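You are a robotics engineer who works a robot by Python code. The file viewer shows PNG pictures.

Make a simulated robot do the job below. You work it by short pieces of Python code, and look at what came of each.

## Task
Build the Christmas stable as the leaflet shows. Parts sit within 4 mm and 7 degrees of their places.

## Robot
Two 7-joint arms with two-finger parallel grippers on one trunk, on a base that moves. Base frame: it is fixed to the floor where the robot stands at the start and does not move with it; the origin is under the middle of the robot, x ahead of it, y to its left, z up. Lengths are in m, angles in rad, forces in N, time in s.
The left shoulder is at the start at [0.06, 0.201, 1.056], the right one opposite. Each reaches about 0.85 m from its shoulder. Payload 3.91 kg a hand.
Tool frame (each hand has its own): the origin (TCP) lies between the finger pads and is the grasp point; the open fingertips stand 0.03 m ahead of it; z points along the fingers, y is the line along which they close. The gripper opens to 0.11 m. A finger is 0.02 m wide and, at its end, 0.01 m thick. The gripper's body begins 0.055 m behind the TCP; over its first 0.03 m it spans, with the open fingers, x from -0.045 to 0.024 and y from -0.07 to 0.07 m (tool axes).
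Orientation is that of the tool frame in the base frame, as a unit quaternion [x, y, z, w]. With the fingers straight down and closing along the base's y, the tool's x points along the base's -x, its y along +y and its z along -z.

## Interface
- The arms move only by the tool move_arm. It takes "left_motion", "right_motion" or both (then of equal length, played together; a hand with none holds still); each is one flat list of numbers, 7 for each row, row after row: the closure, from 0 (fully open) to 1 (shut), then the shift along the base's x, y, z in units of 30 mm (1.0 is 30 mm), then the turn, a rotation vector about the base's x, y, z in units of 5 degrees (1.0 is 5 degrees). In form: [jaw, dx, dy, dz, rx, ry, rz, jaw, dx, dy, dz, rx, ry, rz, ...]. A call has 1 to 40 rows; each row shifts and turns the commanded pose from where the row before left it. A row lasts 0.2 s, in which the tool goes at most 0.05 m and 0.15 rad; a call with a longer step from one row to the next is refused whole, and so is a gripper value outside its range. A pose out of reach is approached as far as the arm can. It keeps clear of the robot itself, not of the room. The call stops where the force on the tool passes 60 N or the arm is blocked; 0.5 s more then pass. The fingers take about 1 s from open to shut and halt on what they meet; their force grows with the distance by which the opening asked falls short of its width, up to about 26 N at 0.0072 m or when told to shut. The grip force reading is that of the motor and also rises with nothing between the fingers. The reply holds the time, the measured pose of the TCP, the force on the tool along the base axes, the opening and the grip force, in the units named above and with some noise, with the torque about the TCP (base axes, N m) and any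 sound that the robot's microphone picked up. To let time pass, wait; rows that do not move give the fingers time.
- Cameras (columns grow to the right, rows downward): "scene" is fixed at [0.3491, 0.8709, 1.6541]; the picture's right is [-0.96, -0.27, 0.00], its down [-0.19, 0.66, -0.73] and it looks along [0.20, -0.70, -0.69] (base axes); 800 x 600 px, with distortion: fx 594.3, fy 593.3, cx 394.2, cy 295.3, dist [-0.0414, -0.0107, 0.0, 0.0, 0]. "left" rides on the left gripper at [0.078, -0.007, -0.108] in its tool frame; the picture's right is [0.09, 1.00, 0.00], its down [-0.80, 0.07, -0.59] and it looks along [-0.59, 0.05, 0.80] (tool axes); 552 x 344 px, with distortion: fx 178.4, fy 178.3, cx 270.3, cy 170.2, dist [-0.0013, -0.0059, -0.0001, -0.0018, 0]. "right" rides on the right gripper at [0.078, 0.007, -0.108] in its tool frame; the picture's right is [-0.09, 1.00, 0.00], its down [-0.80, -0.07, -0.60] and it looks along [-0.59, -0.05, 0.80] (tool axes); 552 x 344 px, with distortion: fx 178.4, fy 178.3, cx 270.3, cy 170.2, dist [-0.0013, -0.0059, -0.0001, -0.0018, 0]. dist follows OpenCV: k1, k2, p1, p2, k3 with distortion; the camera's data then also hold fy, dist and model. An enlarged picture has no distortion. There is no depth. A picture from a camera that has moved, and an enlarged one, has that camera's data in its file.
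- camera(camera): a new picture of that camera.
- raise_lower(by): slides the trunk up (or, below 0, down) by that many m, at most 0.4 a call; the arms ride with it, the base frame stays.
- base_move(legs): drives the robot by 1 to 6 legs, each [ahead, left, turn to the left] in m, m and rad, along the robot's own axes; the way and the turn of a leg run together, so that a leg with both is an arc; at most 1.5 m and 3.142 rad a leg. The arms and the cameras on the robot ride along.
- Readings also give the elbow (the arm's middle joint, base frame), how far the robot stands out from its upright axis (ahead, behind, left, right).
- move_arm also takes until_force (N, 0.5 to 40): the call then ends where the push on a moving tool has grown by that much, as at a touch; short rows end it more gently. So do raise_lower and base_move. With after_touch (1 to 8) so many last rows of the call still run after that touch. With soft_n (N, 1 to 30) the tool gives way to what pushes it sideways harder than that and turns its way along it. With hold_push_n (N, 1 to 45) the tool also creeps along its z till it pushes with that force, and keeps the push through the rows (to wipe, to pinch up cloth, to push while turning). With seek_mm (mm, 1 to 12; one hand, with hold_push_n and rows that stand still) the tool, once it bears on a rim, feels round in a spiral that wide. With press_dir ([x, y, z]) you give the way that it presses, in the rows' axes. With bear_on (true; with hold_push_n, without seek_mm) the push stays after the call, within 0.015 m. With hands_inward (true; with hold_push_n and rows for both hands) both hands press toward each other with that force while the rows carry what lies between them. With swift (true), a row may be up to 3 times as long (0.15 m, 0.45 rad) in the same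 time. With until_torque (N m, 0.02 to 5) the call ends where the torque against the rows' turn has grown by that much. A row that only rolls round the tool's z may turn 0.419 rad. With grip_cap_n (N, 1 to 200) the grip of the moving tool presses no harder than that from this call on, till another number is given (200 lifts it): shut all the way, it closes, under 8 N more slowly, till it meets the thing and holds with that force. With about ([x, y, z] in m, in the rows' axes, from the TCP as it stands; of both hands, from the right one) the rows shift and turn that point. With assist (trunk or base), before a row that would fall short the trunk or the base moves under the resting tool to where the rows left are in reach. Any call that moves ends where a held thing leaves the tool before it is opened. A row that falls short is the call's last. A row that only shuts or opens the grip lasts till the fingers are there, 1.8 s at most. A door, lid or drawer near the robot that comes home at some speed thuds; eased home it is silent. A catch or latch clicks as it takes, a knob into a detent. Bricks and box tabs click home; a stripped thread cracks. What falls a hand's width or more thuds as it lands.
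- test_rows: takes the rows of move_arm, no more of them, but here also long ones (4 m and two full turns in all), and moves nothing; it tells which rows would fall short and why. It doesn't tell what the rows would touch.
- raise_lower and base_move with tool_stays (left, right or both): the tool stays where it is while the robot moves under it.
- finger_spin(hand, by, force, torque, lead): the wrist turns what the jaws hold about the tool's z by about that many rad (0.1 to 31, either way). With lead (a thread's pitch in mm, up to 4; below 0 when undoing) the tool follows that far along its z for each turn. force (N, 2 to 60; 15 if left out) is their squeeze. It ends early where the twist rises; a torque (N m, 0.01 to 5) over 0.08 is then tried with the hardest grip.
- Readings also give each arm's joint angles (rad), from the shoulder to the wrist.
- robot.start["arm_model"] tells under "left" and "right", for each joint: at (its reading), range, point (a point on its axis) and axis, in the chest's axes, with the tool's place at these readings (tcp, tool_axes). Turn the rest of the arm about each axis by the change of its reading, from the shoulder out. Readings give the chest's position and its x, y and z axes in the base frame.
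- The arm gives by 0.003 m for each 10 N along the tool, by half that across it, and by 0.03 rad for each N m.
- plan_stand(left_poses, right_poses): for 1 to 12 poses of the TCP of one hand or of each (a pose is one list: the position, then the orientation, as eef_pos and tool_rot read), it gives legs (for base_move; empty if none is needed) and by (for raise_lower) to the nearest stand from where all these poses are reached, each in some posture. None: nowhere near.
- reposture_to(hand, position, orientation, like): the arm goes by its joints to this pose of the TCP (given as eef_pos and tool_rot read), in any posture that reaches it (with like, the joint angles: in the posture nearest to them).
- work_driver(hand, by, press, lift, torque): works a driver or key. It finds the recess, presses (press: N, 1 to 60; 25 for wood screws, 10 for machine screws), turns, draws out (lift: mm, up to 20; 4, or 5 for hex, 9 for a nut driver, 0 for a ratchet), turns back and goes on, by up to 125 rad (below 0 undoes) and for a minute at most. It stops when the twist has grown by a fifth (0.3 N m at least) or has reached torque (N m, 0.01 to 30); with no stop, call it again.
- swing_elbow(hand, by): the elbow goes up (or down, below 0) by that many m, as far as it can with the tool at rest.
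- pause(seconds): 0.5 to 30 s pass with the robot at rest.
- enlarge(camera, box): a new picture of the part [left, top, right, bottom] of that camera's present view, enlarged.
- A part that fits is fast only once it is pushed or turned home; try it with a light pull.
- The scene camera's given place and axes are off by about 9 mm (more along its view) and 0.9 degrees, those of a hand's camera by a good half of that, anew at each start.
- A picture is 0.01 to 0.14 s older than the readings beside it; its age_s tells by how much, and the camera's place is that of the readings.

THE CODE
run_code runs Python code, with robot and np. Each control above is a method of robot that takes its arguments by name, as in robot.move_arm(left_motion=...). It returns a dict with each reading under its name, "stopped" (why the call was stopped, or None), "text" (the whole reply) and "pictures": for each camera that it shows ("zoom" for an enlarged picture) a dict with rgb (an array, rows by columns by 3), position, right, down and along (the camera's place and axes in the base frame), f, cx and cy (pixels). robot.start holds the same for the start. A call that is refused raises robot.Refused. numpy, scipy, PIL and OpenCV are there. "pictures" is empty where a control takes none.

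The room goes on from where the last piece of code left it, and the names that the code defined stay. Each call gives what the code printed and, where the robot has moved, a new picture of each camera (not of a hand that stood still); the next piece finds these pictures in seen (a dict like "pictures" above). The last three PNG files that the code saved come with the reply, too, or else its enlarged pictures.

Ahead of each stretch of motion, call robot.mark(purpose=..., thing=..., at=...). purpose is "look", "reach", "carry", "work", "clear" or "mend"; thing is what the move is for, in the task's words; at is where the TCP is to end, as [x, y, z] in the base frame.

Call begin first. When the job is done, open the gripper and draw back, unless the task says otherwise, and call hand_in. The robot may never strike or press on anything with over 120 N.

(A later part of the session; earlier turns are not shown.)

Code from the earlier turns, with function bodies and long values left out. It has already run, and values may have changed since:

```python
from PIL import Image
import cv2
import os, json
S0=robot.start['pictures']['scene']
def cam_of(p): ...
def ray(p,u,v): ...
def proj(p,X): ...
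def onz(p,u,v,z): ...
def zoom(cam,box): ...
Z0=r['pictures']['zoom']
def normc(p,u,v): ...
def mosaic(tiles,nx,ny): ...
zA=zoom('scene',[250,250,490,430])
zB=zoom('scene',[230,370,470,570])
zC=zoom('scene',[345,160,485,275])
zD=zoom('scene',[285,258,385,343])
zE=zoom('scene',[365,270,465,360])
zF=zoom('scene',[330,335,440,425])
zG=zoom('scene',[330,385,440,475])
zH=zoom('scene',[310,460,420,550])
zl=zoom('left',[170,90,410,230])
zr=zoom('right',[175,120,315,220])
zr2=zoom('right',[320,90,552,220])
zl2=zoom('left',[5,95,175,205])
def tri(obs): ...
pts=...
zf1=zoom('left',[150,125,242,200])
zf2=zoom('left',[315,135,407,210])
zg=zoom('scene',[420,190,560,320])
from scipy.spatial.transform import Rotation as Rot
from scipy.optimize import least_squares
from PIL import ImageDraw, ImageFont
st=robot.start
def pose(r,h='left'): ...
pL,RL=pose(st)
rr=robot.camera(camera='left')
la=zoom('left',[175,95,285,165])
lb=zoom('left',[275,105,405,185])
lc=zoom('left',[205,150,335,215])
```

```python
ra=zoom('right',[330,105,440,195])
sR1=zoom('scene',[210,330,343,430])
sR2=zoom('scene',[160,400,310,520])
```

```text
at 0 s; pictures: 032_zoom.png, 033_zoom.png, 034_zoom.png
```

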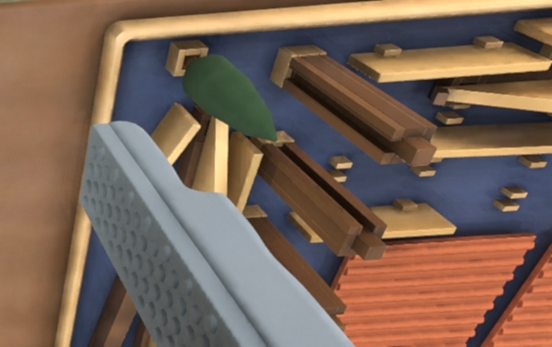

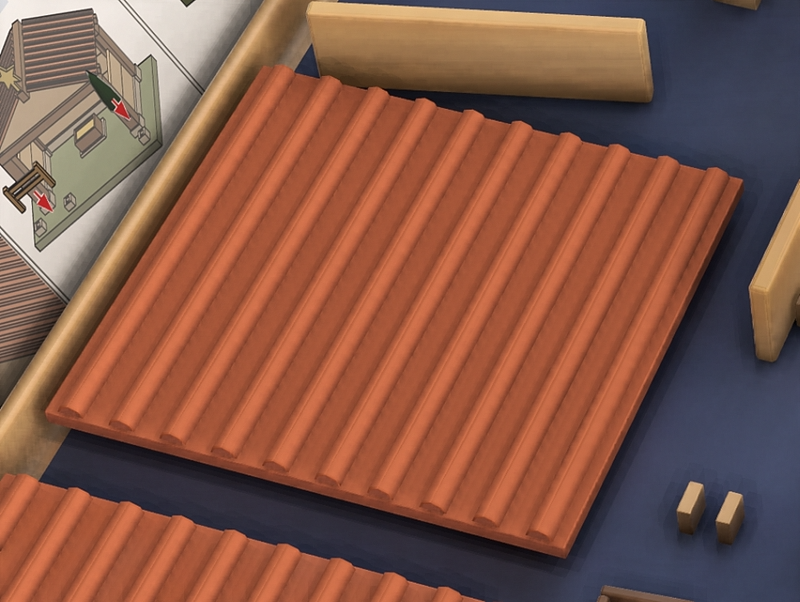

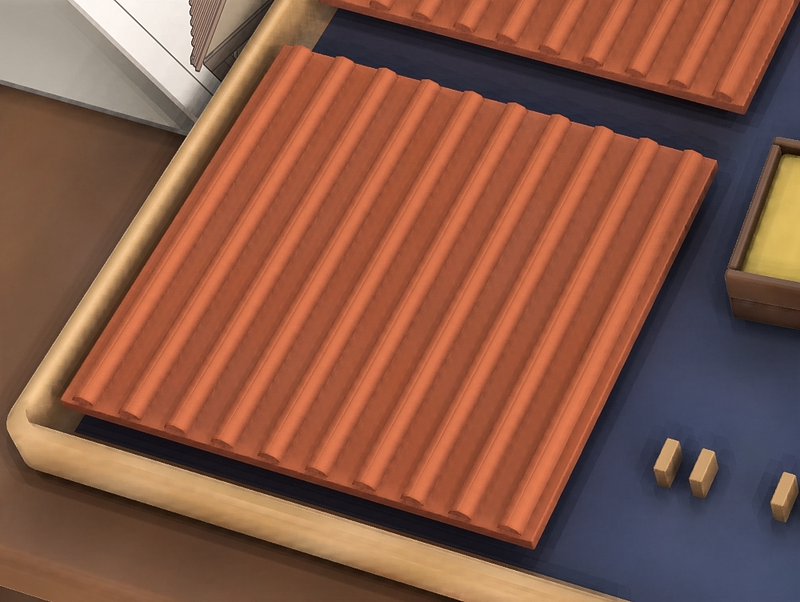

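```python
def tag(p,cam):
    p['cam']=cam; return p
for p in (zA,zB,zC,zD,zE,zF,zG,zH,zg,sR1,sR2,S0,Z0): tag(p,'scene')
for p in (zl,zl2,zf1,zf2,la,lb,lc): tag(p,'left')
for p in (zr,zr2,ra): tag(p,'right')
CORR={'scene':np.zeros(6),'left':np.zeros(6),'right':np.zeros(6)}
def fix(p,corr=None):
    c=(corr or CORR)[p['cam']]
    R=np.stack([p['right'],p['down'],p['along']],1)
    U,_,Vt=np.linalg.svd(R); R=U@Vt
    pos=np.array(p['position'],float)
    if 'jit' in p:
        R=Rot.from_rotvec(p['jit'][:3]).as_matrix()@R; pos=pos+p['jit'][3:]
    R2=R@Rot.from_rotvec(c[:3]).as_matrix()
    q={k:v for k,v in p.items()}
    q['position']=pos+R@c[3:]; q['right'],q['down'],q['along']=R2[:,0],R2[:,1],R2[:,2]
    return q
OBS={k:list(v) for k,v in pts.items()}
OBS.update({
'tree':[(zE,620,30),(la,79,213),(ra,275,141)],
'pD':[(zE,511,184),(la,268,262),(ra,424,154),(zf1,426,105)],
'pC':[(zE,274,137),(zf1,433,222),(ra,374,249),(lc,100,28)],
'pB':[(zD,585,178),(zf1,437,318),(lc,105,133)],
'pA':[(zD,346,128),(lc,111,221)],
'r1a':[(sR1,743,180),(lc,263,147)],
'r1b':[(sR1,567,553),(lc,452,157),(ra,533,237)],
'r2a':[(sR2,717,160),(lc,480,160)],
'hook':[(zF,520,262),(la,485,215),(ra,439,95)],
'fe1':[(zG,521,127),(lb,132,144)],
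'fe2':[(zG,432,385),(lb,258,155)],
'L1b':[(zH,479,375),(lb,442,134)],
'tsock':[(zC,372,209),(zr,236,176),(zl2,261,184)],
})
del OBS['tsock']
OBS['mfr1']=[(zC,456,227),(zr,236,176),(zl2,261,184)]
OBS['mfr2']=[(zC,417,299),(zr,309,174),(zl2,336,191)]
OBS['mfr3']=[(zC,329,282),(zr,312,211),(zl2,352,227)]
OBS['mfr4']=[(zC,371,209),(zr,243,213),(zl2,281,220)]
def run_ba(OBS,extra=None,sig=1.5,verbose=True):
    names=list(OBS); cams=['scene','left','right']
    X0=np.array([tri([(fix(p),u,v) for p,u,v in OBS[n]])[0] for n in names])
    x0=np.concatenate([CORR[c] for c in cams]+[X0.ravel()])
    pri={'scene':np.array([.009]*3+[.005,.005,.008]),'left':np.array([.006]*3+[.003,.003,.005]),'right':np.array([.006]*3+[.003,.003,.005])}
    def f(x,split=False):
        corr={c:x[6*i:6*i+6] for i,c in enumerate(cams)}
        X=dict(zip(names,x[18:].reshape(-1,3)))
        cache={}; out=[]; d={}
        for n in names:
            for p,u,v in OBS[n]:
                if id(p) not in cache: cache[id(p)]=fix(p,corr)
                e=(proj(cache[id(p)],X[n])-(u,v)); out+=list(e/sig); d.setdefault(n,[]).append(np.round(e,1).tolist())
        for c in cams: out+=list(corr[c]/pri[c])
        if extra: out+=list(extra(X,corr))
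        if split: return X,corr,d
        return np.array(out)
    s=least_squares(f,x0,loss='soft_l1',x_scale=0.001)
    X,corr,d=f(s.x,True)
    if verbose:
        for n in names: print(n,X[n],d[n])
        print(corr)
    return X,corr
def ex(X,corr):
    z=[X[k][2] for k in ('BR','BL','FL','FR')]; o=list((np.array(z)-np.mean(z))/0.0003)
    z=[X[k][2] for k in ('pA','pB','pC','pD')]; o+=list((np.array(z)-np.mean(z))/0.0003)
    z=[X[k][2] for k in ('r1a','r1b','r2a')]; o+=list((np.array(z)-np.mean(z))/0.0005)
    return o
X,corr=run_ba(OBS,ex)
```

```text
BR [ 0.6503 -0.2952  0.8931] [[0.4, 1.1], [-1.5, 1.0], [0.4, 0.7]]
BL [ 0.6602 -0.0751  0.8931] [[-0.2, 1.1], [0.1, 0.9], [-2.6, -0.5]]
FL [ 0.5504 -0.0697  0.8931] [[0.2, 0.3], [0.6, 0.7], [-0.9, 0.4]]
FR [ 0.5401 -0.2896  0.8931] [[0.7, -0.6], [0.8, 0.6]]
f1 [ 0.514  -0.0483  0.8894] [[-0.2, 0.5], [0.4, 0.0], [-1.5, 0.1]]
f2 [ 0.5108 -0.1189  0.8898] [[0.2, 0.0], [-0.2, -0.1], [0.2, 0.5]]
tree [0.4677 0.1253 0.9819] [[-1.2, -1.4], [0.6, -1.1], [0.1, -3.2]]
pD [0.4792 0.1963 0.989 ] [[0.2, 1.1], [0.1, -0.3], [-1.3, 0.1], [-0.2, 0.6]]
pC [0.5388 0.1953 0.9888] [[0.5, 0.0], [-1.7, -1.0], [0.1, 0.8], [4.3, 104.2]]
pB [0.5992 0.194  0.9888] [[0.4, 0.1], [-2.0, -0.3], [2.7, 88.0]]
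pA [0.6592 0.1929 0.9888] [[0.4, 0.3], [-0.1, 74.2]]
r1a [0.625  0.2783 0.8804] [[-0.4, -0.3], [0.3, -2.9]]
r1b [0.6253 0.4084 0.8803] [[-0.5, -0.6], [-0.1, -0.6], [0.9, -1.5]]
r2a [0.6265 0.4281 0.8804] [[-0.1, 0.1], [-0.3, -0.2]]
hook [0.5022 0.2825 0.8891] [[0.6, 0.3], [0.1, 0.1], [-0.2, 4.0]]
fe1 [0.4816 0.3577 0.9147] [[-0.1, -0.1], [0.1, -0.3]]
fe2 [0.4822 0.4277 0.9142] [[-0.3, -0.2], [0.3, -1.1]]
L1b [0.4693 0.5323 0.9004] [[0.4, 0.2], [-0.4, 1.7]]
mfr1 [ 0.5848 -0.2105  0.8827] [[-0.4, -1.4], [0.1, -0.5], [1.0, -2.0]]
mfr2 [ 0.5868 -0.1499  0.8855] [[-0.4, 0.5], [0.5, 0.2], [-1.6, -0.4]]
mfr3 [ 0.6257 -0.1529  0.8847] [[-0.4, -0.2], [0.4, -0.6], [-0.4, -0.3]]
mfr4 [ 0.6232 -0.2125  0.8835] [[-0.2, -1.4], [0.0, -1.1], [1.2, -0.8]]
{'scene': array([-0.0031, -0.0011,  0.0004,  0.0011,  0.0083, -0.001 ]), 'left': array([ 0.0002, -0.0024,  0.0055, -0.0019,  0.0012, -0.0128]), 'right': array([-0.0045,  0.0028, -0.0001,  0.0007, -0.0001,  0.0042])}
at 0 s; pictures: none, as the robot has not moved
```

```python
OBS['pD'].append((lc,100,28)); OBS['pC'][3]=(lc,105,133); OBS['pB'][2]=(lc,111,221); del OBS['pA']
def ex(X,corr):
    z=[X[k][2] for k in ('BR','BL','FL','FR')]; o=list((np.array(z)-np.mean(z))/0.0003)
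    z=[X[k][2] for k in ('pB','pC','pD')]; o+=list((np.array(z)-np.mean(z))/0.0003)
    z=[X[k][2] for k in ('r1a','r1b','r2a')]; o+=list((np.array(z)-np.mean(z))/0.0005)
    return o
X,corr=run_ba(OBS,ex); CORR.update(corr)
def P(p,u,v,z): return onz(fix(p),u,v,z)
zt=X['r1a'][2]
print('roof1',[P(sR1,*q,zt) for q in [(743,180),(567,553),(46,413),(263,68)]])
print('roof2',[P(sR2,*q,zt) for q in [(717,160),(533,544),(62,401),(283,47)]])
for n,p,top,bot in [('L1',zH,(479,375),(481,457))]:
    pass
z=0.9004
print('L1',P(zG,613,80,z),P(zH,479,375,z))
print('L2',P(zF,410,153,z),P(zG,96,520,z))
print('L3',P(zD,143,274,z),P(zE,343,338,z))
print('S1',P(zF,208,5,z),P(zF,76,289,z))
print('S2',P(zF,658,108,z),P(zF,554,405,z))
print('S3',P(sR1,309,7,z),P(sR1,645,23,z))
print('S4',P(zE,205,89,z))
print('base',[P(zC,*q,0.879) for q in [(335,58),(104,437),(562,537)]])
```

```text
BR [ 0.6501 -0.2954  0.8924] [[0.5, 0.9], [-1.1, 0.9], [0.3, 0.8]]
BL [ 0.6599 -0.0753  0.8924] [[-0.2, 1.0], [0.2, 0.9], [-2.4, -0.3]]
FL [ 0.5501 -0.0701  0.8924] [[0.2, 0.5], [0.3, 0.6], [-0.8, 0.4]]
FR [ 0.54   -0.2901  0.8924] [[0.6, -0.5], [0.6, 0.5]]
f1 [ 0.5135 -0.0485  0.8891] [[-0.2, 0.5], [0.4, 0.0], [-1.4, 0.2]]
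f2 [ 0.5103 -0.1191  0.8895] [[0.2, 0.0], [-0.2, -0.1], [0.2, 0.5]]
tree [0.4672 0.1249 0.9817] [[-0.9, -1.4], [0.8, -0.8], [-0.1, -3.2]]
pD [0.4788 0.1958 0.9889] [[0.4, 0.7], [0.4, 0.4], [-1.3, 0.1], [0.2, 1.3], [-0.4, -1.2]]
pC [0.5385 0.1953 0.9887] [[0.3, -0.0], [-0.7, 0.1], [0.9, 1.2], [0.2, 0.2]]
pB [0.5986 0.1946 0.9888] [[0.4, 1.0], [-0.0, 1.0], [-1.4, 1.2]]
r1a [0.6248 0.2778 0.8791] [[-0.4, -0.3], [0.3, -2.8]]
r1b [0.6249 0.4081 0.8789] [[-0.5, -0.6], [0.1, -0.4], [0.5, -2.0]]
r2a [0.6262 0.4278 0.879 ] [[-0.0, 0.1], [-0.2, -0.1]]
hook [0.5016 0.282  0.8884] [[0.6, 0.2], [0.5, 0.1], [-0.5, 3.5]]
fe1 [0.481  0.3571 0.9137] [[-0.2, -0.1], [0.2, -0.4]]
fe2 [0.4816 0.4271 0.9131] [[-0.3, -0.2], [0.3, -1.2]]
L1b [0.4686 0.5319 0.8991] [[0.4, 0.2], [-0.3, 1.4]]
mfr1 [ 0.5845 -0.2109  0.882 ] [[-0.4, -1.4], [0.2, -0.6], [0.9, -2.0]]
mfr2 [ 0.5865 -0.1502  0.8849] [[-0.3, 0.5], [0.5, 0.2], [-1.6, -0.3]]
mfr3 [ 0.6255 -0.1533  0.884 ] [[-0.3, -0.2], [0.3, -0.7], [-0.3, -0.2]]
mfr4 [ 0.623  -0.213   0.8826] [[-0.2, -1.4], [0.0, -1.1], [1.2, -0.7]]
{'scene': array([-0.0047, -0.0002, -0.0018,  0.0007,  0.0068, -0.0021]), 'left': array([ 0.0019, -0.0018,  0.0048, -0.0027,  0.0009, -0.0124]), 'right': array([-0.0035,  0.0014, -0.0003,  0.0011, -0.0001,  0.0041])}
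roof1 [array([0.6246, 0.2778, 0.8791]), array([0.6247, 0.4083, 0.8791]), array([0.7753, 0.4056, 0.8791]), array([0.7743, 0.2766, 0.8791])]
roof2 [array([0.6262, 0.4277, 0.8791]), array([0.6269, 0.5579, 0.8791]), array([0.7767, 0.5558, 0.8791]), array([0.7761, 0.427 , 0.8791])]
L1 [0.4662 0.3288 0.9004] [0.4685 0.5325 0.9004]
L2 [0.5347 0.2657 0.9004] [0.5433 0.471  0.9004]
L3 [0.7309 0.1699 0.9004] [0.5255 0.1738 0.9004]
S1 [0.5987 0.2325 0.9004] [0.5995 0.3288 0.9004]
S2 [0.4792 0.2344 0.9004] [0.4804 0.3301 0.9004]
S3 [0.7601 0.2679 0.9004] [0.6645 0.2469 0.9004]
S4 [0.5882 0.0908 0.9004]
base [array([ 0.6718, -0.3311,  0.879 ]), array([ 0.6852, -0.0337,  0.879 ]), array([ 0.4964, -0.0243,  0.879 ])]
at 0 s; pictures: none, as the robot has not moved
```

```python
zt0=0.863
print('table',[P(S0,*q,zt0) for q in [(308,128),(470,152),(29,466),(383,585),(487,310)]])
SR=tag(st['pictures']['right'],'right'); SL=tag(st['pictures']['left'],'left')
print('table r',[P(SR,*q,zt0) for q in [(110,123),(330,103),(540,88)]])
print('robot base tri',tri([(fix(S0),528,500),(fix(SR),285,22)]))
for z in (0.2,0.25,0.3,0.35): print(z,[P(S0,*q,z) for q in [(528,470),(520,540),(560,410),(600,598)]],P(SR,285,22,z))
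print('dining',[P(S0,*q,0.75) for q in [(563,225),(600,250),(575,160)]],P(SR,160,25,0.75))
print('chair',[P(S0,*q,0.46) for q in [(500,255),(575,280),(530,165)]])
a=zoom('scene',[440,0,800,330]); b=zoom('right',[0,0,340,220]); c=zoom('scene',[380,330,740,600])
```

```text
table [array([ 0.9876, -0.4978,  0.863 ]), array([ 0.5352, -0.4936,  0.863 ]), array([0.9986, 0.5901, 0.863 ]), array([0.4397, 0.602 , 0.863 ]), array([0.3963, 0.0701, 0.863 ])]
table r [array([ 0.4258, -0.4914,  0.863 ]), array([0.4245, 0.047 , 0.863 ]), array([0.4253, 0.5353, 0.863 ])]
robot base tri (array([0.2192, 0.0031, 0.0997]), array([12.5, 12.5]))
0.2 [array([ 0.2266, -0.0282,  0.2   ]), array([0.2215, 0.1731, 0.2   ]), array([ 0.1594, -0.2529,  0.2   ]), array([0.0216, 0.2631, 0.2   ])] [ 0.2367 -0.0048  0.2   ]
0.25 [array([0.2308, 0.003 , 0.25  ]), array([0.2258, 0.1974, 0.25  ]), array([ 0.1658, -0.2139,  0.25  ]), array([0.0328, 0.2842, 0.25  ])] [ 0.2392 -0.0083  0.25  ]
0.3 [array([0.2349, 0.0342, 0.3   ]), array([0.2301, 0.2216, 0.3   ]), array([ 0.1723, -0.175 ,  0.3   ]), array([0.044 , 0.3054, 0.3   ])] [ 0.2417 -0.0118  0.3   ]
0.35 [array([0.239 , 0.0654, 0.35  ]), array([0.2345, 0.2459, 0.35  ]), array([ 0.1788, -0.1361,  0.35  ]), array([0.0552, 0.3265, 0.35  ])] [ 0.2443 -0.0153  0.35  ]
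dining [array([ 0.2691, -0.401 ,  0.75  ]), array([ 0.1752, -0.3244,  0.75  ]), array([ 0.2589, -0.7333,  0.75  ])] [ 0.2439 -0.3356  0.75  ]
chair [array([ 0.4233, -0.5968,  0.46  ]), array([ 0.1883, -0.5428,  0.46  ]), array([ 0.3941, -1.1643,  0.46  ])]
at 0 s; pictures: 035_zoom.png, 036_zoom.png, 037_zoom.png
```

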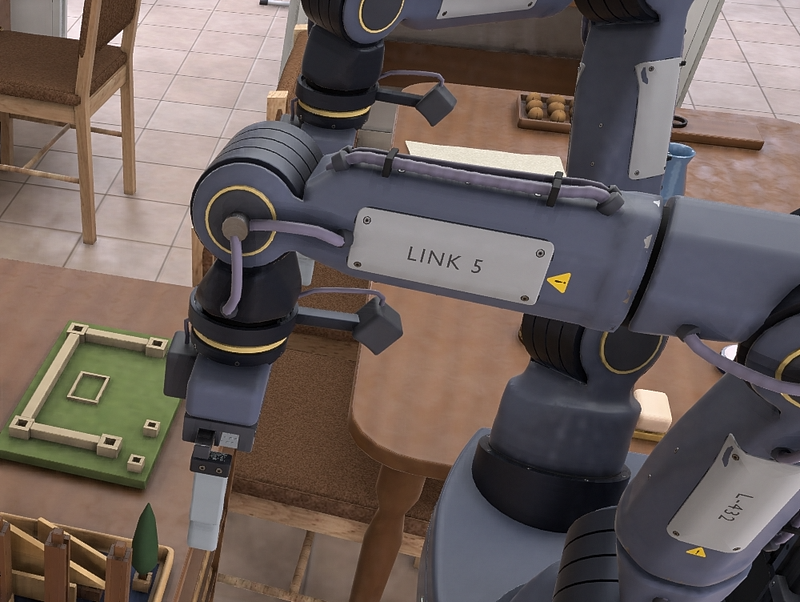

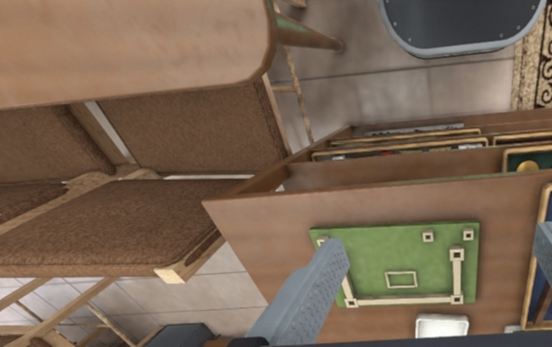

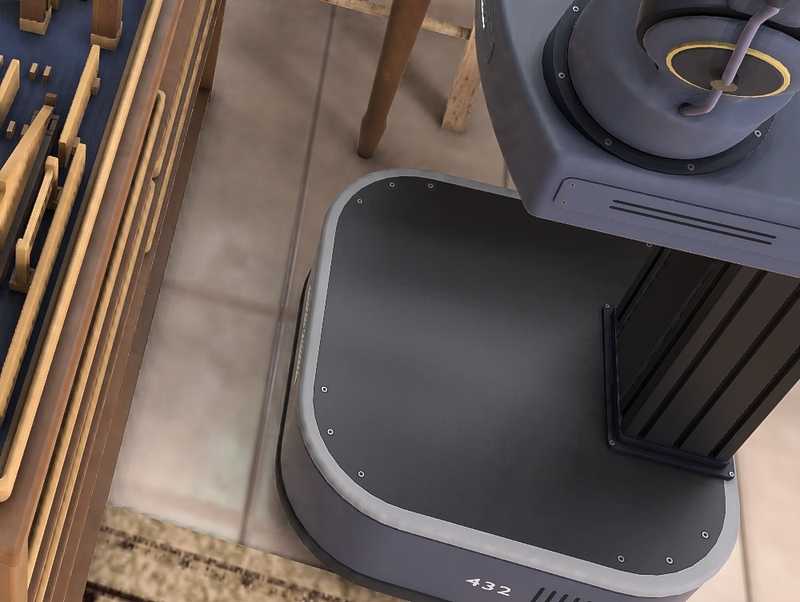

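```python
for p in (a,c): tag(p,'scene')
tag(b,'right')
for z in (0.05,0.12): print(z,[P(c,*q,z).round(3) for q in [(303,290),(275,470),(290,520),(330,565),(400,598)]])
print([P(c,*q,0.25).round(3) for q in [(325,215),(345,185),(400,168),(500,188),(300,415),(310,460),(350,505),(420,535),(650,585),(720,575),(738,500)]])
print([P(b,*q,0.1).round(3) for q in [(385,20),(420,55),(480,55),(520,35)]])
print('leg foot',P(c,366,155,0),P(b,340,47,0),'chair foot',P(c,453,130,0))
print('chair back top',tri([(fix(a),207,232),(fix(b),165,272)]))
for z in (0.8,0.85,0.9): print('chest',z,[P(c,*q,z).round(3) for q in [(530,215),(478,80),(790,275)]])
def quat(R): return Rot.from_matrix(R).as_quat()
RD=np.diag([-1.,1,-1])
def Rz(deg): return Rot.from_euler('z',deg,degrees=True).as_matrix()
def Rx(deg): return Rot.from_euler('x',deg,degrees=True).as_matrix()
def Ry(deg): return Rot.from_euler('y',deg,degrees=True).as_matrix()
ps=[([0.65,-0.295,1.02],0),([0.595,-0.293,1.07],0),([0.655,-0.185,1.08],90),([0.6,0.46,0.91],90),([0.71,0.26,0.92],0),([0.48,0.53,0.93],90),([0.5,-0.32,1.0],0)]
r=robot.plan_stand(left_poses=[list(p)+list(quat(Rz(y)@RD)) for p,y in ps]); print(r['text'])
```

```text
0.05 [array([ 0.241, -0.135,  0.05 ]), array([0.242, 0.128, 0.05 ]), array([0.216, 0.184, 0.05 ]), array([0.163, 0.223, 0.05 ]), array([0.08 , 0.237, 0.05 ])]
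0.12 [array([ 0.246, -0.091,  0.12 ]), array([0.247, 0.161, 0.12 ]), array([0.222, 0.214, 0.12 ]), array([0.171, 0.252, 0.12 ]), array([0.092, 0.265, 0.12 ])]
[array([ 0.241, -0.125,  0.25 ]), array([ 0.221, -0.179,  0.25 ]), array([ 0.154, -0.226,  0.25 ]), array([ 0.025, -0.23 ,  0.25 ]), array([0.237, 0.151, 0.25 ]), array([0.22, 0.2 , 0.25]), array([0.172, 0.237, 0.25 ]), array([0.098, 0.248, 0.25 ]), array([-0.134,  0.233,  0.25 ]), array([-0.204,  0.203,  0.25 ]), array([-0.23 ,  0.115,  0.25 ])]
[array([ 0.124, -0.243,  0.1  ]), array([ 0.223, -0.14 ,  0.1  ]), array([0.241, 0.071, 0.1  ]), array([0.2  , 0.205, 0.1  ])]
leg foot [ 0.1726 -0.4333  0.    ] [ 0.1676 -0.441   0.    ] chair foot [ 0.0428 -0.5218  0.    ]
chair back top (array([ 0.5321, -0.6075,  0.8991]), array([4.6, 4.6]))
chest 0.8 [array([0.128, 0.224, 0.8  ]), array([0.172, 0.095, 0.8  ]), array([-0.06 ,  0.225,  0.8  ])]
chest 0.85 [array([0.141, 0.262, 0.85 ]), array([0.182, 0.141, 0.85 ]), array([-0.036,  0.263,  0.85 ])]
chest 0.9 [array([0.154, 0.301, 0.9  ]), array([0.193, 0.187, 0.9  ]), array([-0.012,  0.302,  0.9  ])]
legs: [[0.075, 0.0, 0.0], [0.0, 0.0, -1.047]]
by: 0.0
at 0 s; pictures: scene
```

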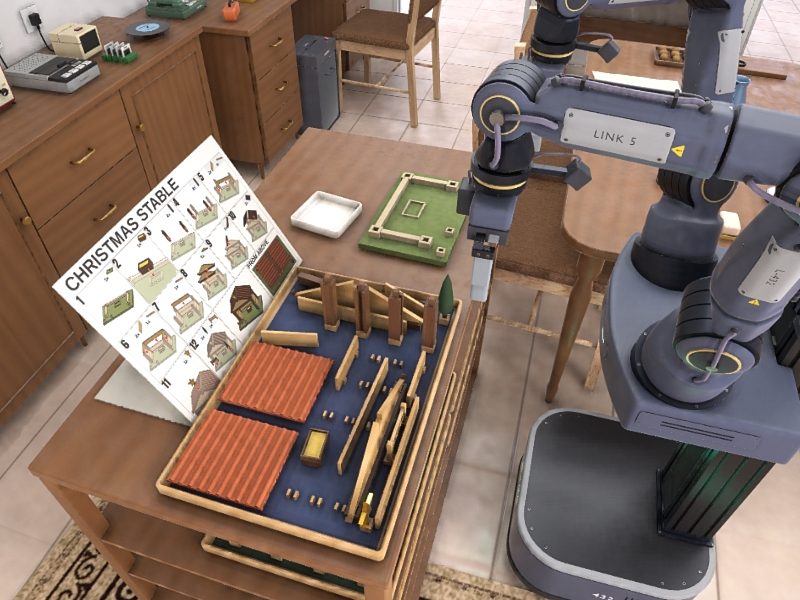

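```python
AM=st['arm_model']
def fk(h,q,chest_p,chest_R,links=False):
    m=AM[h]; R=np.eye(3); t=np.zeros(3); pts_=[]
    for i in range(7):
        a=np.array(m['axis'][i]); a=a/np.linalg.norm(a); p=np.array(m['point'][i])
        pts_.append(chest_p+chest_R@(R@p+t))
        Ri=Rot.from_rotvec(a*(q[i]-m['at'][i])).as_matrix()
        t=R@(p-Ri@p)+t; R=R@Ri
    tcp=chest_p+chest_R@(R@np.array(m['tcp'])+t); Rt=chest_R@R@np.array(m['tool_axes']).T
    return (tcp,Rt,np.array(pts_)) if links else (tcp,Rt)
def ik(h,p,R,q0,cp,cR,w=0.003):
    lo,hi=np.array(AM[h]['range']).T
    def f(q):
        t,Rt=fk(h,q,cp,cR)
        return np.concatenate([(t-p),0.3*Rot.from_matrix(Rt@R.T).as_rotvec(),w*(q-q0)])
    s=least_squares(f,np.clip(q0,lo+.03,hi-.03),bounds=(lo+.02,hi-.02))
    return s.x,np.linalg.norm(s.fun[:6])
cp=np.array([0.10,-0.015,1.0557+0.07]); cR=Rz(-25)
q0=np.array(AM['left']['at'])
for p,y in ps+[([0.479,0.196,0.98],0),([0.479,0.196,1.05],-90),([0.65,-0.295,0.98],90),([0.655,-0.185,1.08],-90),([0.6,-0.183,1.15],0),([0.47,0.43,0.92],-90),([0.467,0.125,0.96],0)]:
    q,e=ik('left',np.array(p),Rz(y)@RD,q0,cp,cR); print(p,y,q.round(2),round(e,4))
def look_R(az,el):  # tool z at azimuth az, elevation el, camera on the low side
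    return Rz(az)@Ry(-(90+el))@RD
Robs=look_R(65,-38); print(Robs)
pobs=np.array([0.47,-0.48,1.10])
q,e=ik('right',pobs,Robs,np.array(AM['right']['at']),cp,cR); print(q,e,fk('right',q,cp,cR,True)[2])
```

```text
[0.65, -0.295, 1.02] 0 [-0.43  1.2  -0.05  0.72 -0.28  1.37  0.92] 0.0001
[0.595, -0.293, 1.07] 0 [-0.52  1.03 -0.05  0.92 -0.27  1.37  1.01] 0.0001
[0.655, -0.185, 1.08] 90 [-0.51  0.88 -0.39  1.11 -0.05  1.29  2.26] 0.0001
[0.6, 0.46, 0.91] 90 [ 0.84  0.61 -0.45  1.47  0.17  0.78  0.73] 0.0
[0.71, 0.26, 0.92] 0 [ 0.57  0.67 -0.13  1.45 -0.27  0.83 -0.06] 0.0
[0.48, 0.53, 0.93] 90 [ 1.09  0.49 -0.48  1.58  0.27  0.78  0.36] 0.0001
[0.5, -0.32, 1.0] 0 [-0.67  1.06 -0.08  1.2  -0.24  1.11  1.2 ] 0.0001
[0.479, 0.196, 0.98] 0 [ 0.24  0.06 -0.33  2.34 -0.5   0.61  0.27] 0.0001
[0.479, 0.196, 1.05] -90 [-0.03 -0.16 -0.44  2.26 -0.49  0.94 -1.27] 0.0001
[0.65, -0.295, 0.98] 90 [-0.49  1.26 -0.3   0.76 -0.04  1.27  2.4 ] 0.0001
[0.655, -0.185, 1.08] -90 [-0.2   0.86  0.21  1.11 -0.5   1.35 -0.63] 0.0001
[0.6, -0.183, 1.15] 0 [-0.45  0.69 -0.04  1.19 -0.3   1.41  0.92] 0.0
[0.47, 0.43, 0.92] -90 [ 1.42  0.33  0.13  1.93 -0.26  0.56 -2.24] 0.0003
[0.467, 0.125, 0.96] 0 [ 0.04  0.2  -0.27  2.41 -0.6   0.51  0.66] 0.0001
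[[-0.2602 -0.9063  0.333 ]
 [-0.558   0.4226  0.7142]
 [-0.788   0.     -0.6157]]
[ 0.8159  0.8089  0.8681  1.218  -0.0322  1.3989 -1.6742] 0.0001119521348690393 [[ 0.0915 -0.1727  0.9748]
 [ 0.0679 -0.2226  1.1259]
 [ 0.082  -0.3111  1.1735]
 [ 0.1151 -0.5175  1.2842]
 [ 0.2068 -0.5524  1.2656]
 [ 0.4017 -0.6264  1.2262]
 [ 0.425  -0.5764  1.1832]]
at 0 s; pictures: none, as the robot has not moved
```

```python
LAST={'r':st}
def brief(r,hands=('left',)):
    s=f"t={r['time']} stopped={r['stopped']}"
    for h in hands:
        p,R=pose(r,h); e=Rot.from_matrix(R@RD.T).as_euler('xyz',degrees=True)
        s+=f"\n {h} p={p} rpy={e.round(2)} F={r[h+'_wrist_force']} T={r[h+'_wrist_torque']} w={r[h+'_gripper_width']} g={r[h+'_grip_force']}"
    extra=[l for l in r['text'].split('\n') if not any(l.startswith(k) for k in ('time','left_','right_','trunk travel','robot x','stands out','chest'))]
    print(s,*extra,sep=' | ')
robot.mark(purpose='reach',thing='manger',at=[0.56,0.06,1.235])
r=robot.raise_lower(by=0.07); brief(r)
r=robot.base_move(legs=[[0.10,0.0,-0.436]]); brief(r,('left','right')); print(r['robot x, y, heading'],r['chest position'],r['pictures'].keys()); LAST['r']=r
```

```text
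t=1.4 stopped=None
 left p=[0.391  0.2691 1.2347] rpy=[0.   0.23 0.  ] F=[1.1, 0.2, 0.4] T=[0.02, -0.02, 0.02] w=0.1101 g=0.0
t=3.4 stopped=None
 left p=[0.5632 0.0578 1.2363] rpy=[  0.     0.   -24.82] F=[0.5, 0.0, 0.1] T=[-0.02, 0.0, -0.03] w=0.1101 g=0.1
 right p=[ 0.3907 -0.2589  1.2514] rpy=[  0.     0.   -24.82] F=[-0.7, 0.0, -0.6] T=[-0.01, 0.01, 0.01] w=0.1099 g=0.0
[0.0954, -0.0228, -0.435] [0.0984, -0.0246, 1.126] dict_keys([])
at 3 s; pictures: scene, right, left
```

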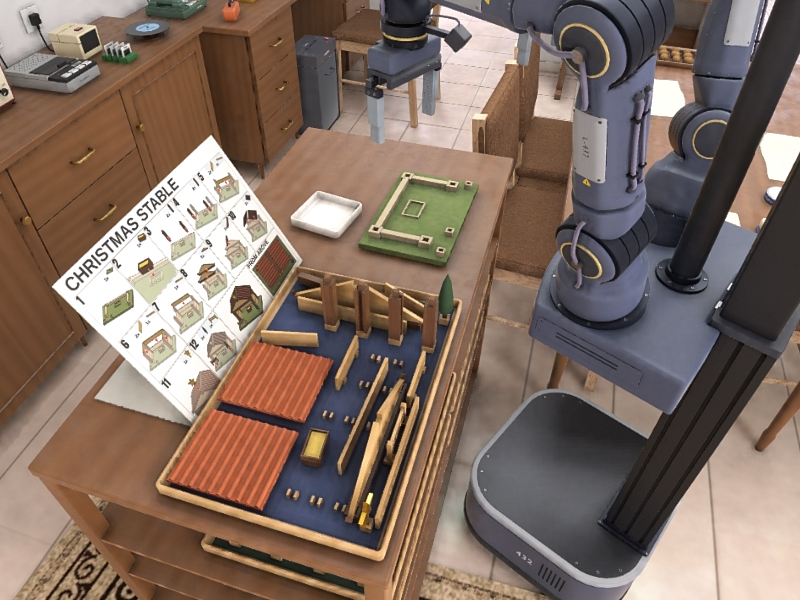

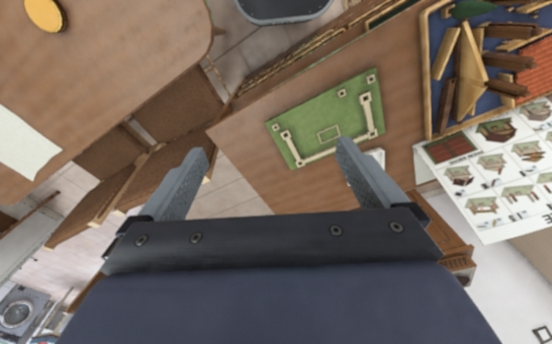

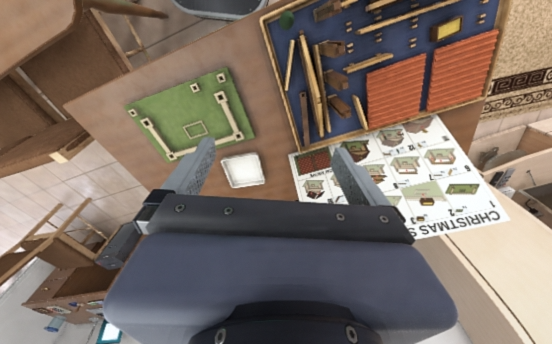

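```python
IM={}
def snap(name,cam,box):
    p=tag(zoom(cam,box),cam); IM[name]=p; return p
snap('a1','left',[120,60,260,165]); snap('a2','left',[265,0,385,80]); snap('a3','left',[275,70,395,150])
```

```text
at 3 s; pictures: 043_zoom.png, 044_zoom.png, 045_zoom.png
```

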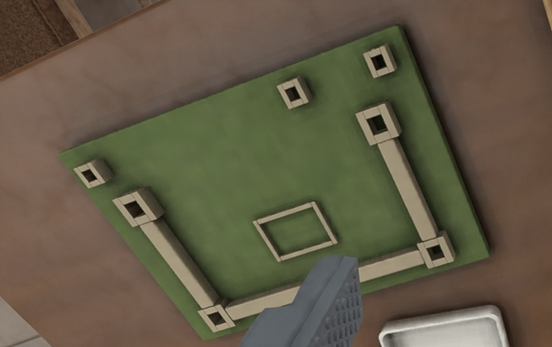

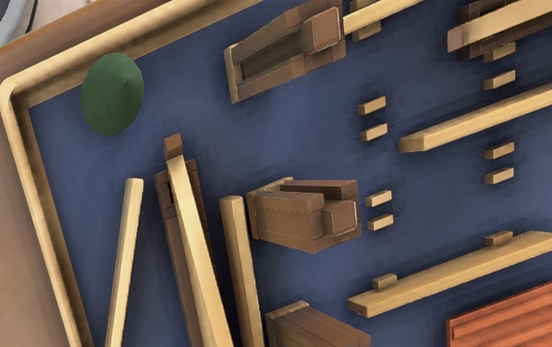

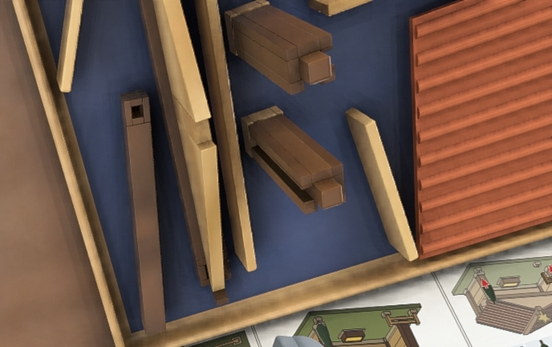

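```python
snap('a4','left',[360,0,510,100]); snap('a5','right',[262,62,392,172]); snap('a6','right',[420,0,552,140])
```

```text
at 3 s; pictures: 046_zoom.png, 047_zoom.png, 048_zoom.png
```

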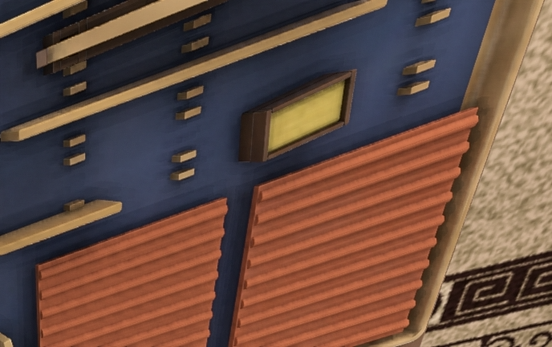

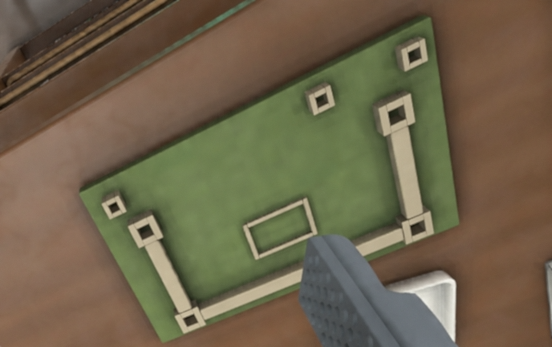

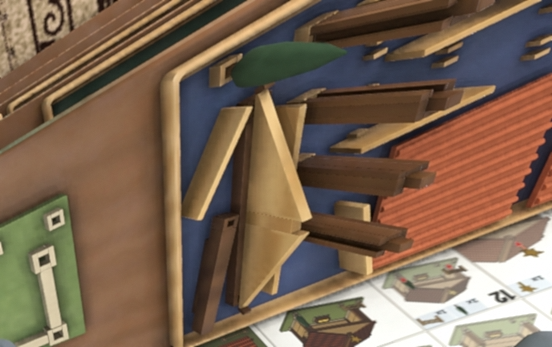

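```python
snap('s1','scene',[355,165,488,265]); snap('a7','left',[180,62,272,120]); snap('a8','left',[120,92,212,165])
```

```text
at 3 s; pictures: 049_zoom.png, 050_zoom.png, 051_zoom.png
```

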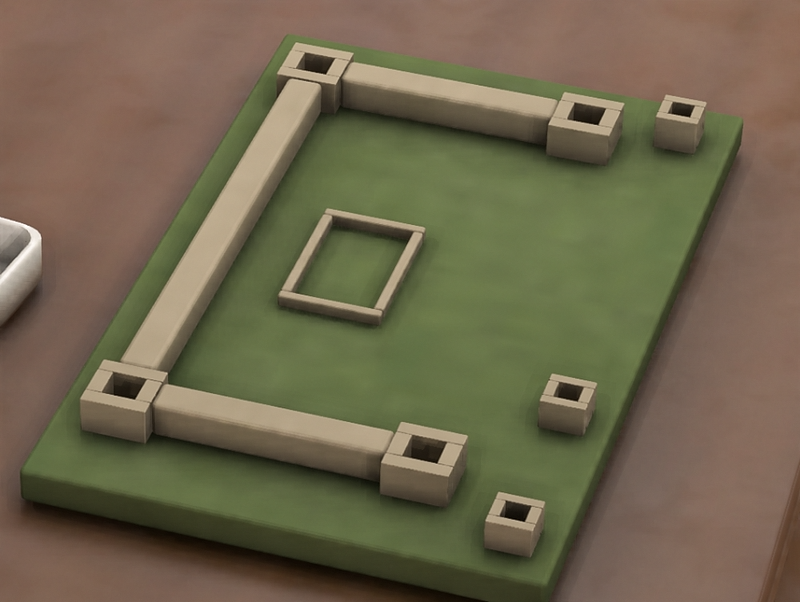

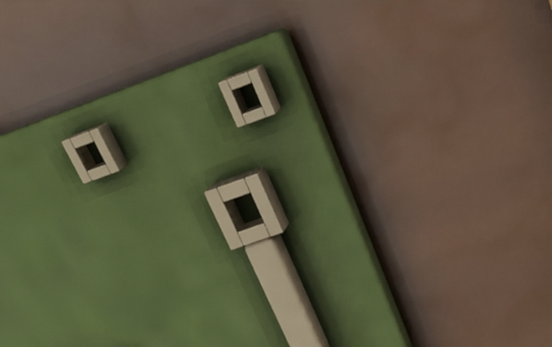

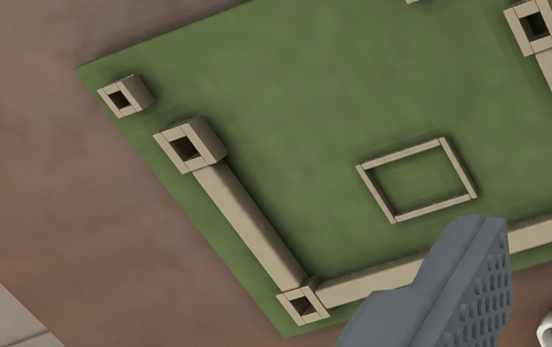

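```python
from scipy.ndimage import map_coordinates, gaussian_filter
try: FONT=ImageFont.load_default(size=13)
except: FONT=ImageFont.load_default()
def ortho(p,O,ex_,ey_,xr,yr,res=0.0002,grid=0.01,lab=True,gain=1.0):
    """plane picture: columns along ex_, rows along ey_ ; xr, yr ranges in m"""
    q=fix(p); xs=np.arange(xr[0],xr[1],res*np.sign(xr[1]-xr[0])); ys=np.arange(yr[0],yr[1],res*np.sign(yr[1]-yr[0]))
    gx,gy=np.meshgrid(xs,ys)
    X=np.array(O)+gx[...,None]*np.array(ex_)+gy[...,None]*np.array(ey_)
    uv=proj(q,X).astype(np.float32)
    im=cv2.remap(p['rgb'],uv[...,0],uv[...,1],cv2.INTER_CUBIC)
    im=(255*(im/255.)**(1/gain)).astype(np.uint8)
    I=Image.fromarray(im); d=ImageDraw.Draw(I,'RGBA')
    if grid:
        for g in np.arange(np.ceil(min(xr)/grid),np.floor(max(xr)/grid)+1)*grid:
            u=abs(g-xr[0])/res; d.line([(u,0),(u,len(ys))],fill=(0,255,255,70)); d.text((u+2,0),f"{g*1000:.0f}",fill=(255,255,0,255),font=FONT)
        for g in np.arange(np.ceil(min(yr)/grid),np.floor(max(yr)/grid)+1)*grid:
            v=abs(g-yr[0])/res; d.line([(0,v),(len(xs),v)],fill=(0,255,255,70)); d.text((0,v+1),f"{g*1000:.0f}",fill=(255,255,0,255),font=FONT)
    return I
def top(p,z,xr,yr,**k):  # x up, y to the left
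    return ortho(p,[0,0,z],[0,1,0],[1,0,0],(yr[1],yr[0]),(xr[1],xr[0]),**k)
def sheet(ims,name,cols=None):
    cols=cols or len(ims); rows=[ims[i:i+cols] for i in range(0,len(ims),cols)]
    W=max(sum(i.width+4 for i in r_) for r_ in rows); H=sum(max(i.height for i in r_)+4 for r_ in rows)
    S=Image.new('RGB',(W,H)); y=0
    for r_ in rows:
        x=0
        for i in r_: S.paste(i,(x,y)); x+=i.width+4
        y+=max(i.height for i in r_)+4
    S.save(name)
sheet([top(IM[n],0.8924,(0.495,0.575),(-0.1,-0.03),res=0.00015,grid=0.005) for n in ('s1','a7','a5')],'o1.png')
```

```text
at 3 s; pictures: o1.png
```

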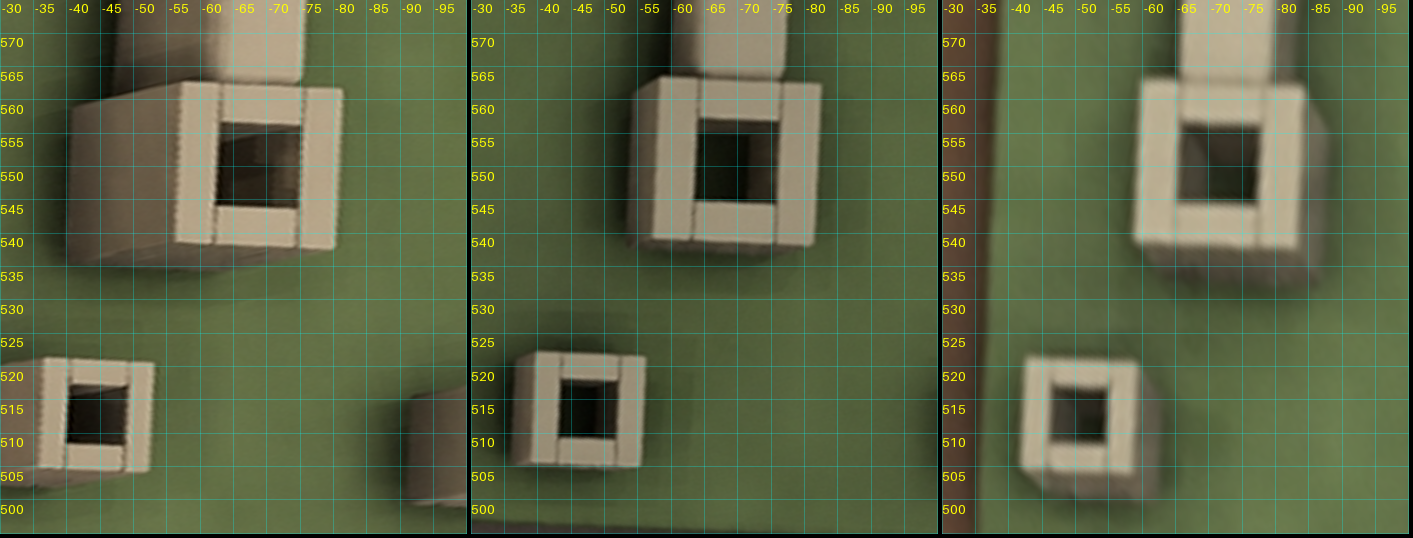

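```python
from scipy.ndimage import label, binary_opening, binary_fill_holes
def raw_ortho(p,O,ex_,ey_,half,res):
    q=fix(p); n=int(round(half/res)); s=np.arange(-n,n+1)*res
    gx,gy=np.meshgrid(s,s); Xw=np.array(O)+gx[...,None]*np.array(ex_)+gy[...,None]*np.array(ey_)
    uv=proj(q,Xw).astype(np.float32); h,w=p['rgb'].shape[:2]
    ok=(uv[...,0].min()>0)&(uv[...,1].min()>0)&(uv[...,0].max()<w-1)&(uv[...,1].max()<h-1)
    return cv2.remap(p['rgb'].astype(np.float32),uv[...,0],uv[...,1],cv2.INTER_CUBIC),s,ok
def hole(p,X0,size,yaw=-2.7,rng=0.004,wall=0.003):
    """centre of a dark square hole in a bright top; returns pixel, 3D, size"""
    R=Rz(yaw); res=0.0001
    im,s,ok=raw_ortho(p,X0,R[:,0],R[:,1],size/2+rng+wall,res)
    if not ok: return None
    g=gaussian_filter(im[...,0],1.5)
    n=int(size/res); w=int(wall/res*0.8)
    T=np.ones((n+2*w,n+2*w),np.float32); T[w:-w,w:-w]=0
    m=cv2.matchTemplate(g,T,cv2.TM_CCOEFF_NORMED); j,i=np.unravel_index(m.argmax(),m.shape)
    if m.max()<0.7: return None
    ci,cj=i+(T.shape[0]-1)//2,j+(T.shape[0]-1)//2; k=int(n*0.33); e=[]
    for prof,c0 in ((g[cj-k:cj+k].mean(0),ci),(g[:,ci-k:ci+k].mean(1),cj)):
        d=np.gradient(gaussian_filter(prof,2))
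        for sg in (-1,1):
            idx=np.arange(int(c0+sg*n/2-12),int(c0+sg*n/2+13)); ww=np.clip(sg*d[idx],0,None); ww=np.clip(ww-0.5*ww.max(),0,None)
            e.append(s[0]+res*(idx*ww).sum()/ww.sum())
    Xc=np.array(X0)+R[:,0]*(e[0]+e[1])/2+R[:,1]*(e[2]+e[3])/2
    return proj(fix(p),Xc),Xc,(e[1]-e[0],e[3]-e[2]),m.max()
IM.update(zC=zC,zr=zr,zl2=zl2,zg=zg)
X['tr']=np.array([0.5005,-0.318,0.8892]); X['tr']=P(IM['s1'],682,109,0.8892)
HS={'BR':.0125,'BL':.0125,'FL':.0125,'FR':.0125,'f1':.009,'f2':.009,'tr':.009}
for k in HS: OBS[k]=[]
def add_holes(names,keys=None,verbose=True):
    for n in names:
        for k in keys or HS:
            h=hole(IM[n],X[k],HS[k])
            if h is None: continue
            OBS[k]=[o for o in OBS[k] if o[0] is not IM[n]]+[(IM[n],*h[0])]
            if verbose: print(n,k,((h[1]-X[k])*1000).round(2)[:2],(np.array(h[2])*1000).round(1),round(float(h[3]),2))
add_holes(['s1','zr','zl2','a1','a5','a7','a8'])
```

```text
s1 BR [-0.07  1.14] [12.6 12.6] 0.96
s1 BL [0.16 0.99] [12.6 12.7] 0.95
s1 FL [0.19 1.35] [12.6 12.6] 0.96
s1 FR [0.21 1.4 ] [12.6 12.5] 0.96
s1 f1 [ 0.02 -0.  ] [9. 9.] 0.96
s1 f2 [-0.09  1.04] [9. 9.] 0.96
s1 tr [0.39 0.06] [8.8 8.8] 0.95
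zr BR [0.12 0.89] [11.9 12.1] 0.93
zr BL [-0.12 -0.09] [11.9 11.9] 0.92
zr FL [ 0.53 -0.34] [12. 12.] 0.93
zr f1 [ 0.8  -0.23] [8.3 8.4] 0.92
zr f2 [0.85 0.12] [8.5 8.6] 0.93
zl2 BR [ 0.36 -0.07] [12.5 12.2] 0.93
zl2 BL [ 0.4  -0.38] [12.3 12.3] 0.94
zl2 FL [ 0.22 -0.2 ] [12.4 12.3] 0.94
zl2 FR [0.37 0.1 ] [12.4 12.2] 0.94
zl2 f1 [ 0.39 -1.04] [8.7 8.8] 0.94
zl2 f2 [ 0.19 -0.21] [8.8 8.8] 0.94
zl2 tr [ 1.44 -0.93] [8.7 8.5] 0.93
a1 BR [0.79 0.52] [12.3 12.2] 0.95
a1 BL [0.67 0.22] [12.3 12.3] 0.94
a1 FL [0.66 0.19] [12.4 12.3] 0.95
a1 FR [0.95 0.47] [12.2 12.3] 0.95
a1 f1 [ 0.18 -0.12] [8.7 8.7] 0.95
a1 f2 [0.24 0.56] [8.7 8.7] 0.95
a1 tr [0.65 1.29] [8.5 8.5] 0.94
a5 BR [-0.2  -0.04] [11.8 12. ] 0.92
a5 BL [-0.22 -1.2 ] [11.8 12.1] 0.93
a5 FL [ 0.43 -1.29] [11.9 12.2] 0.93
a5 FR [ 0.88 -0.68] [11.9 11.9] 0.92
a5 f1 [ 0.54 -0.7 ] [8.5 8.7] 0.94
a5 f2 [ 0.51 -0.33] [8.4 8.6] 0.93
a5 tr [1.81 2.09] [8.1 8.1] 0.91
a7 FL [0.85 0.29] [12.4 12.4] 0.96
a7 f1 [0.38 0.02] [8.8 8.9] 0.96
a7 f2 [0.43 0.67] [8.8 8.9] 0.96
a8 BR [0.83 0.72] [12.4 12.4] 0.96
a8 FR [1.02 0.6 ] [12.4 12.4] 0.96
a8 tr [0.62 1.45] [8.5 8.6] 0.95
at 3 s; pictures: none, as the robot has not moved
```

```python
def tdir(p): return tuple(np.round(p['position'],3))+(p['cam'],)
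def run_ba2(OBS,extra=None,verbose=True):
    names=[n for n in OBS if len(OBS[n])>=2]; cams=['scene','left','right']
    keys=[]; 
    for n in names:
        for o in OBS[n]:
            if o[0]['cam']!='scene' and tdir(o[0]) not in keys: keys.append(tdir(o[0]))
    X0=np.array([tri([(fix(o[0]),o[1],o[2]) for o in OBS[n]])[0] for n in names])
    nj=len(keys); x0=np.concatenate([CORR[c] for c in cams]+[np.zeros(6*nj),X0.ravel()])
    pri={'scene':np.array([.009]*3+[.005,.005,.008]),'left':np.array([.006]*3+[.003,.003,.007]),'right':np.array([.006]*3+[.003,.003,.007])}
    groups={}
    for i,n in enumerate(names):
        for o in OBS[n]:
            g=groups.setdefault(id(o[0]),dict(p={k:v for k,v in o[0].items() if k not in('rgb','jit')},i=[],uv=[],s=[])); g['i'].append(i); g['uv'].append(o[1:3]); g['s'].append(0.4 if n in HS or n.startswith('!') else 1.3)
    def f(x,split=False):
        corr={c:x[6*i:6*i+6] for i,c in enumerate(cams)}; J=x[18:18+6*nj].reshape(-1,6); XX=x[18+6*nj:].reshape(-1,3)
        out=[]; d={}
        for g in groups.values():
            p=g['p']
            if p['cam']!='scene': p['jit']=J[keys.index(tdir(p))]
            e=proj(fix(p,corr),XX[g['i']])-np.array(g['uv']); out.append((e/np.array(g['s'])[:,None]).ravel())
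            if split:
                for i,ee in zip(g['i'],e): d.setdefault(names[i],[]).append(round(float(np.linalg.norm(ee)),1))
        for c in cams: out.append(corr[c]/pri[c])
        out.append((J/np.array([.0005]*3+[.0003]*3)).ravel())
        Xd=dict(zip(names,XX))
        if extra: out.append(np.array(extra(Xd,corr)))
        if split: return Xd,corr,d,J
        return np.concatenate(out)
    s=least_squares(f,x0,loss='soft_l1',f_scale=1.5,x_scale=0.001)
    Xd,corr,d,J=f(s.x,True)
    cov=np.linalg.inv(s.jac.T@s.jac); sd=np.sqrt(np.diag(cov))
    if verbose:
        for n in names:
            if verbose>1 or n in HS or max(d[n])>2.5: print(n,Xd[n],d[n])
        for i,c in enumerate(cams): print(c,(corr[c]*1000).round(1),'+-',(sd[6*i:6*i+6]*1000).round(1))
        print((J*1000).round(2))
    return Xd,corr,dict(zip(keys,J))
def ex(X,corr):
    o=[]
    for ks,s in ((('BR','BL','FL','FR'),0.0001),(('f1','f2','tr'),0.0001),(('pB','pC','pD'),0.0003),(('r1a','r1b','r2a'),0.0005)):
        z=np.array([X[k][2] for k in ks]); o+=list((z-z.mean())/s)
    return o
for k in ('mfr1','mfr2','mfr3','mfr4','hook'): OBS.pop(k,None)
OBS['tree'].append((IM['a2'],125,80)); OBS['tree'].append((IM['a6'],346,50))
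OBS['pD'].append((IM['a2'],327,27)); OBS['pC'].append((IM['a2'],344,216)); OBS['pB'].append((IM['a3'],320,67))
OBS['pA']=[(zD,346,128),(IM['a3'],331,194)]
Xn,corr,JIT=run_ba2(OBS,ex,2); X.update(Xn); CORR.update(corr)
print([np.linalg.norm(X[a_]-X[b_]).round(4) for a_,b_ in (('BR','BL'),('FR','FL'),('BL','FL'),('BR','FR'),('f1','f2'))])
sheet([top(IM[n],0.8835,(0.575,0.635),(-0.225,-0.14),res=0.0002,grid=0.005) for n in ('s1','a8','a5')]+[top(p,0.893,(0.565,0.635),(0.425,0.51),res=0.0002,grid=0.005) for p in (zB,IM['a4'],zr2)],'o1.png',3)
```

```text
BR [ 0.652  -0.2952  0.8893] [0.1, 0.1, 0.2, 0.2, 0.3, 0.4]
BL [ 0.6617 -0.0752  0.8894] [0.3, 0.3, 0.1, 0.3, 0.1]
FL [ 0.5518 -0.0702  0.8894] [0.2, 0.2, 0.2, 0.2, 0.1, 0.3]
FR [ 0.542  -0.2902  0.8893] [0.3, 0.3, 0.2, 0.5, 0.0]
f1 [ 0.5146 -0.0483  0.8875] [0.2, 0.1, 0.1, 0.3, 0.0, 0.1]
f2 [ 0.5116 -0.1184  0.8875] [0.5, 0.4, 0.1, 0.3, 0.2, 0.1]
tree [0.468  0.1254 0.9809] [1.4, 0.7, 2.0, 1.4, 1.4]
pD [0.4793 0.1965 0.9884] [1.4, 0.5, 1.4, 0.3, 1.2, 1.3]
pC [0.5389 0.1958 0.988 ] [0.5, 2.0, 0.2, 1.1, 0.4]
pB [0.5988 0.1954 0.9882] [1.4, 2.1, 1.8, 0.6]
r1a [0.6249 0.2785 0.8787] [2.4, 0.6]
r1b [0.6249 0.4085 0.8785] [2.1, 0.3, 0.8]
r2a [0.6261 0.4281 0.8786] [0.2, 0.1]
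fe1 [0.4812 0.3574 0.9136] [0.2, 0.6]
fe2 [0.4817 0.4273 0.913 ] [0.5, 1.5]
L1b [0.4685 0.5319 0.8991] [0.9, 0.3]
tr [ 0.5075 -0.3053  0.8877] [0.8, 0.5, 0.3, 1.0, 0.6]
pA [0.6589 0.1944 0.9884] [0.6, 1.4]
scene [-6.6 -1.4 -3.5  1.2  5.7 -0.3] +- [1.3 2.4 2.6 3.8 3.6 4.6]
left [  4.3   0.3   5.5  -3.2   1.8 -10.7] +- [2.3 2.1 2.4 2.2 2.1 3.6]
right [-2.7  2.   0.3  1.2 -0.5  4.8] +- [2.6 2.7 2.5 1.5 2.  3.5]
[[-0.03  0.01  0.04 -0.01 -0.03 -0.01]
 [ 0.16 -0.04  0.01  0.03  0.03 -0.03]
 [-0.1   0.12 -0.04 -0.04 -0.04  0.05]
 [ 0.02 -0.04 -0.03  0.03  0.03 -0.  ]]
[np.float64(0.2202), np.float64(0.2203), np.float64(0.11), np.float64(0.1101), np.float64(0.0702)]
at 3 s; pictures: o1.png
```

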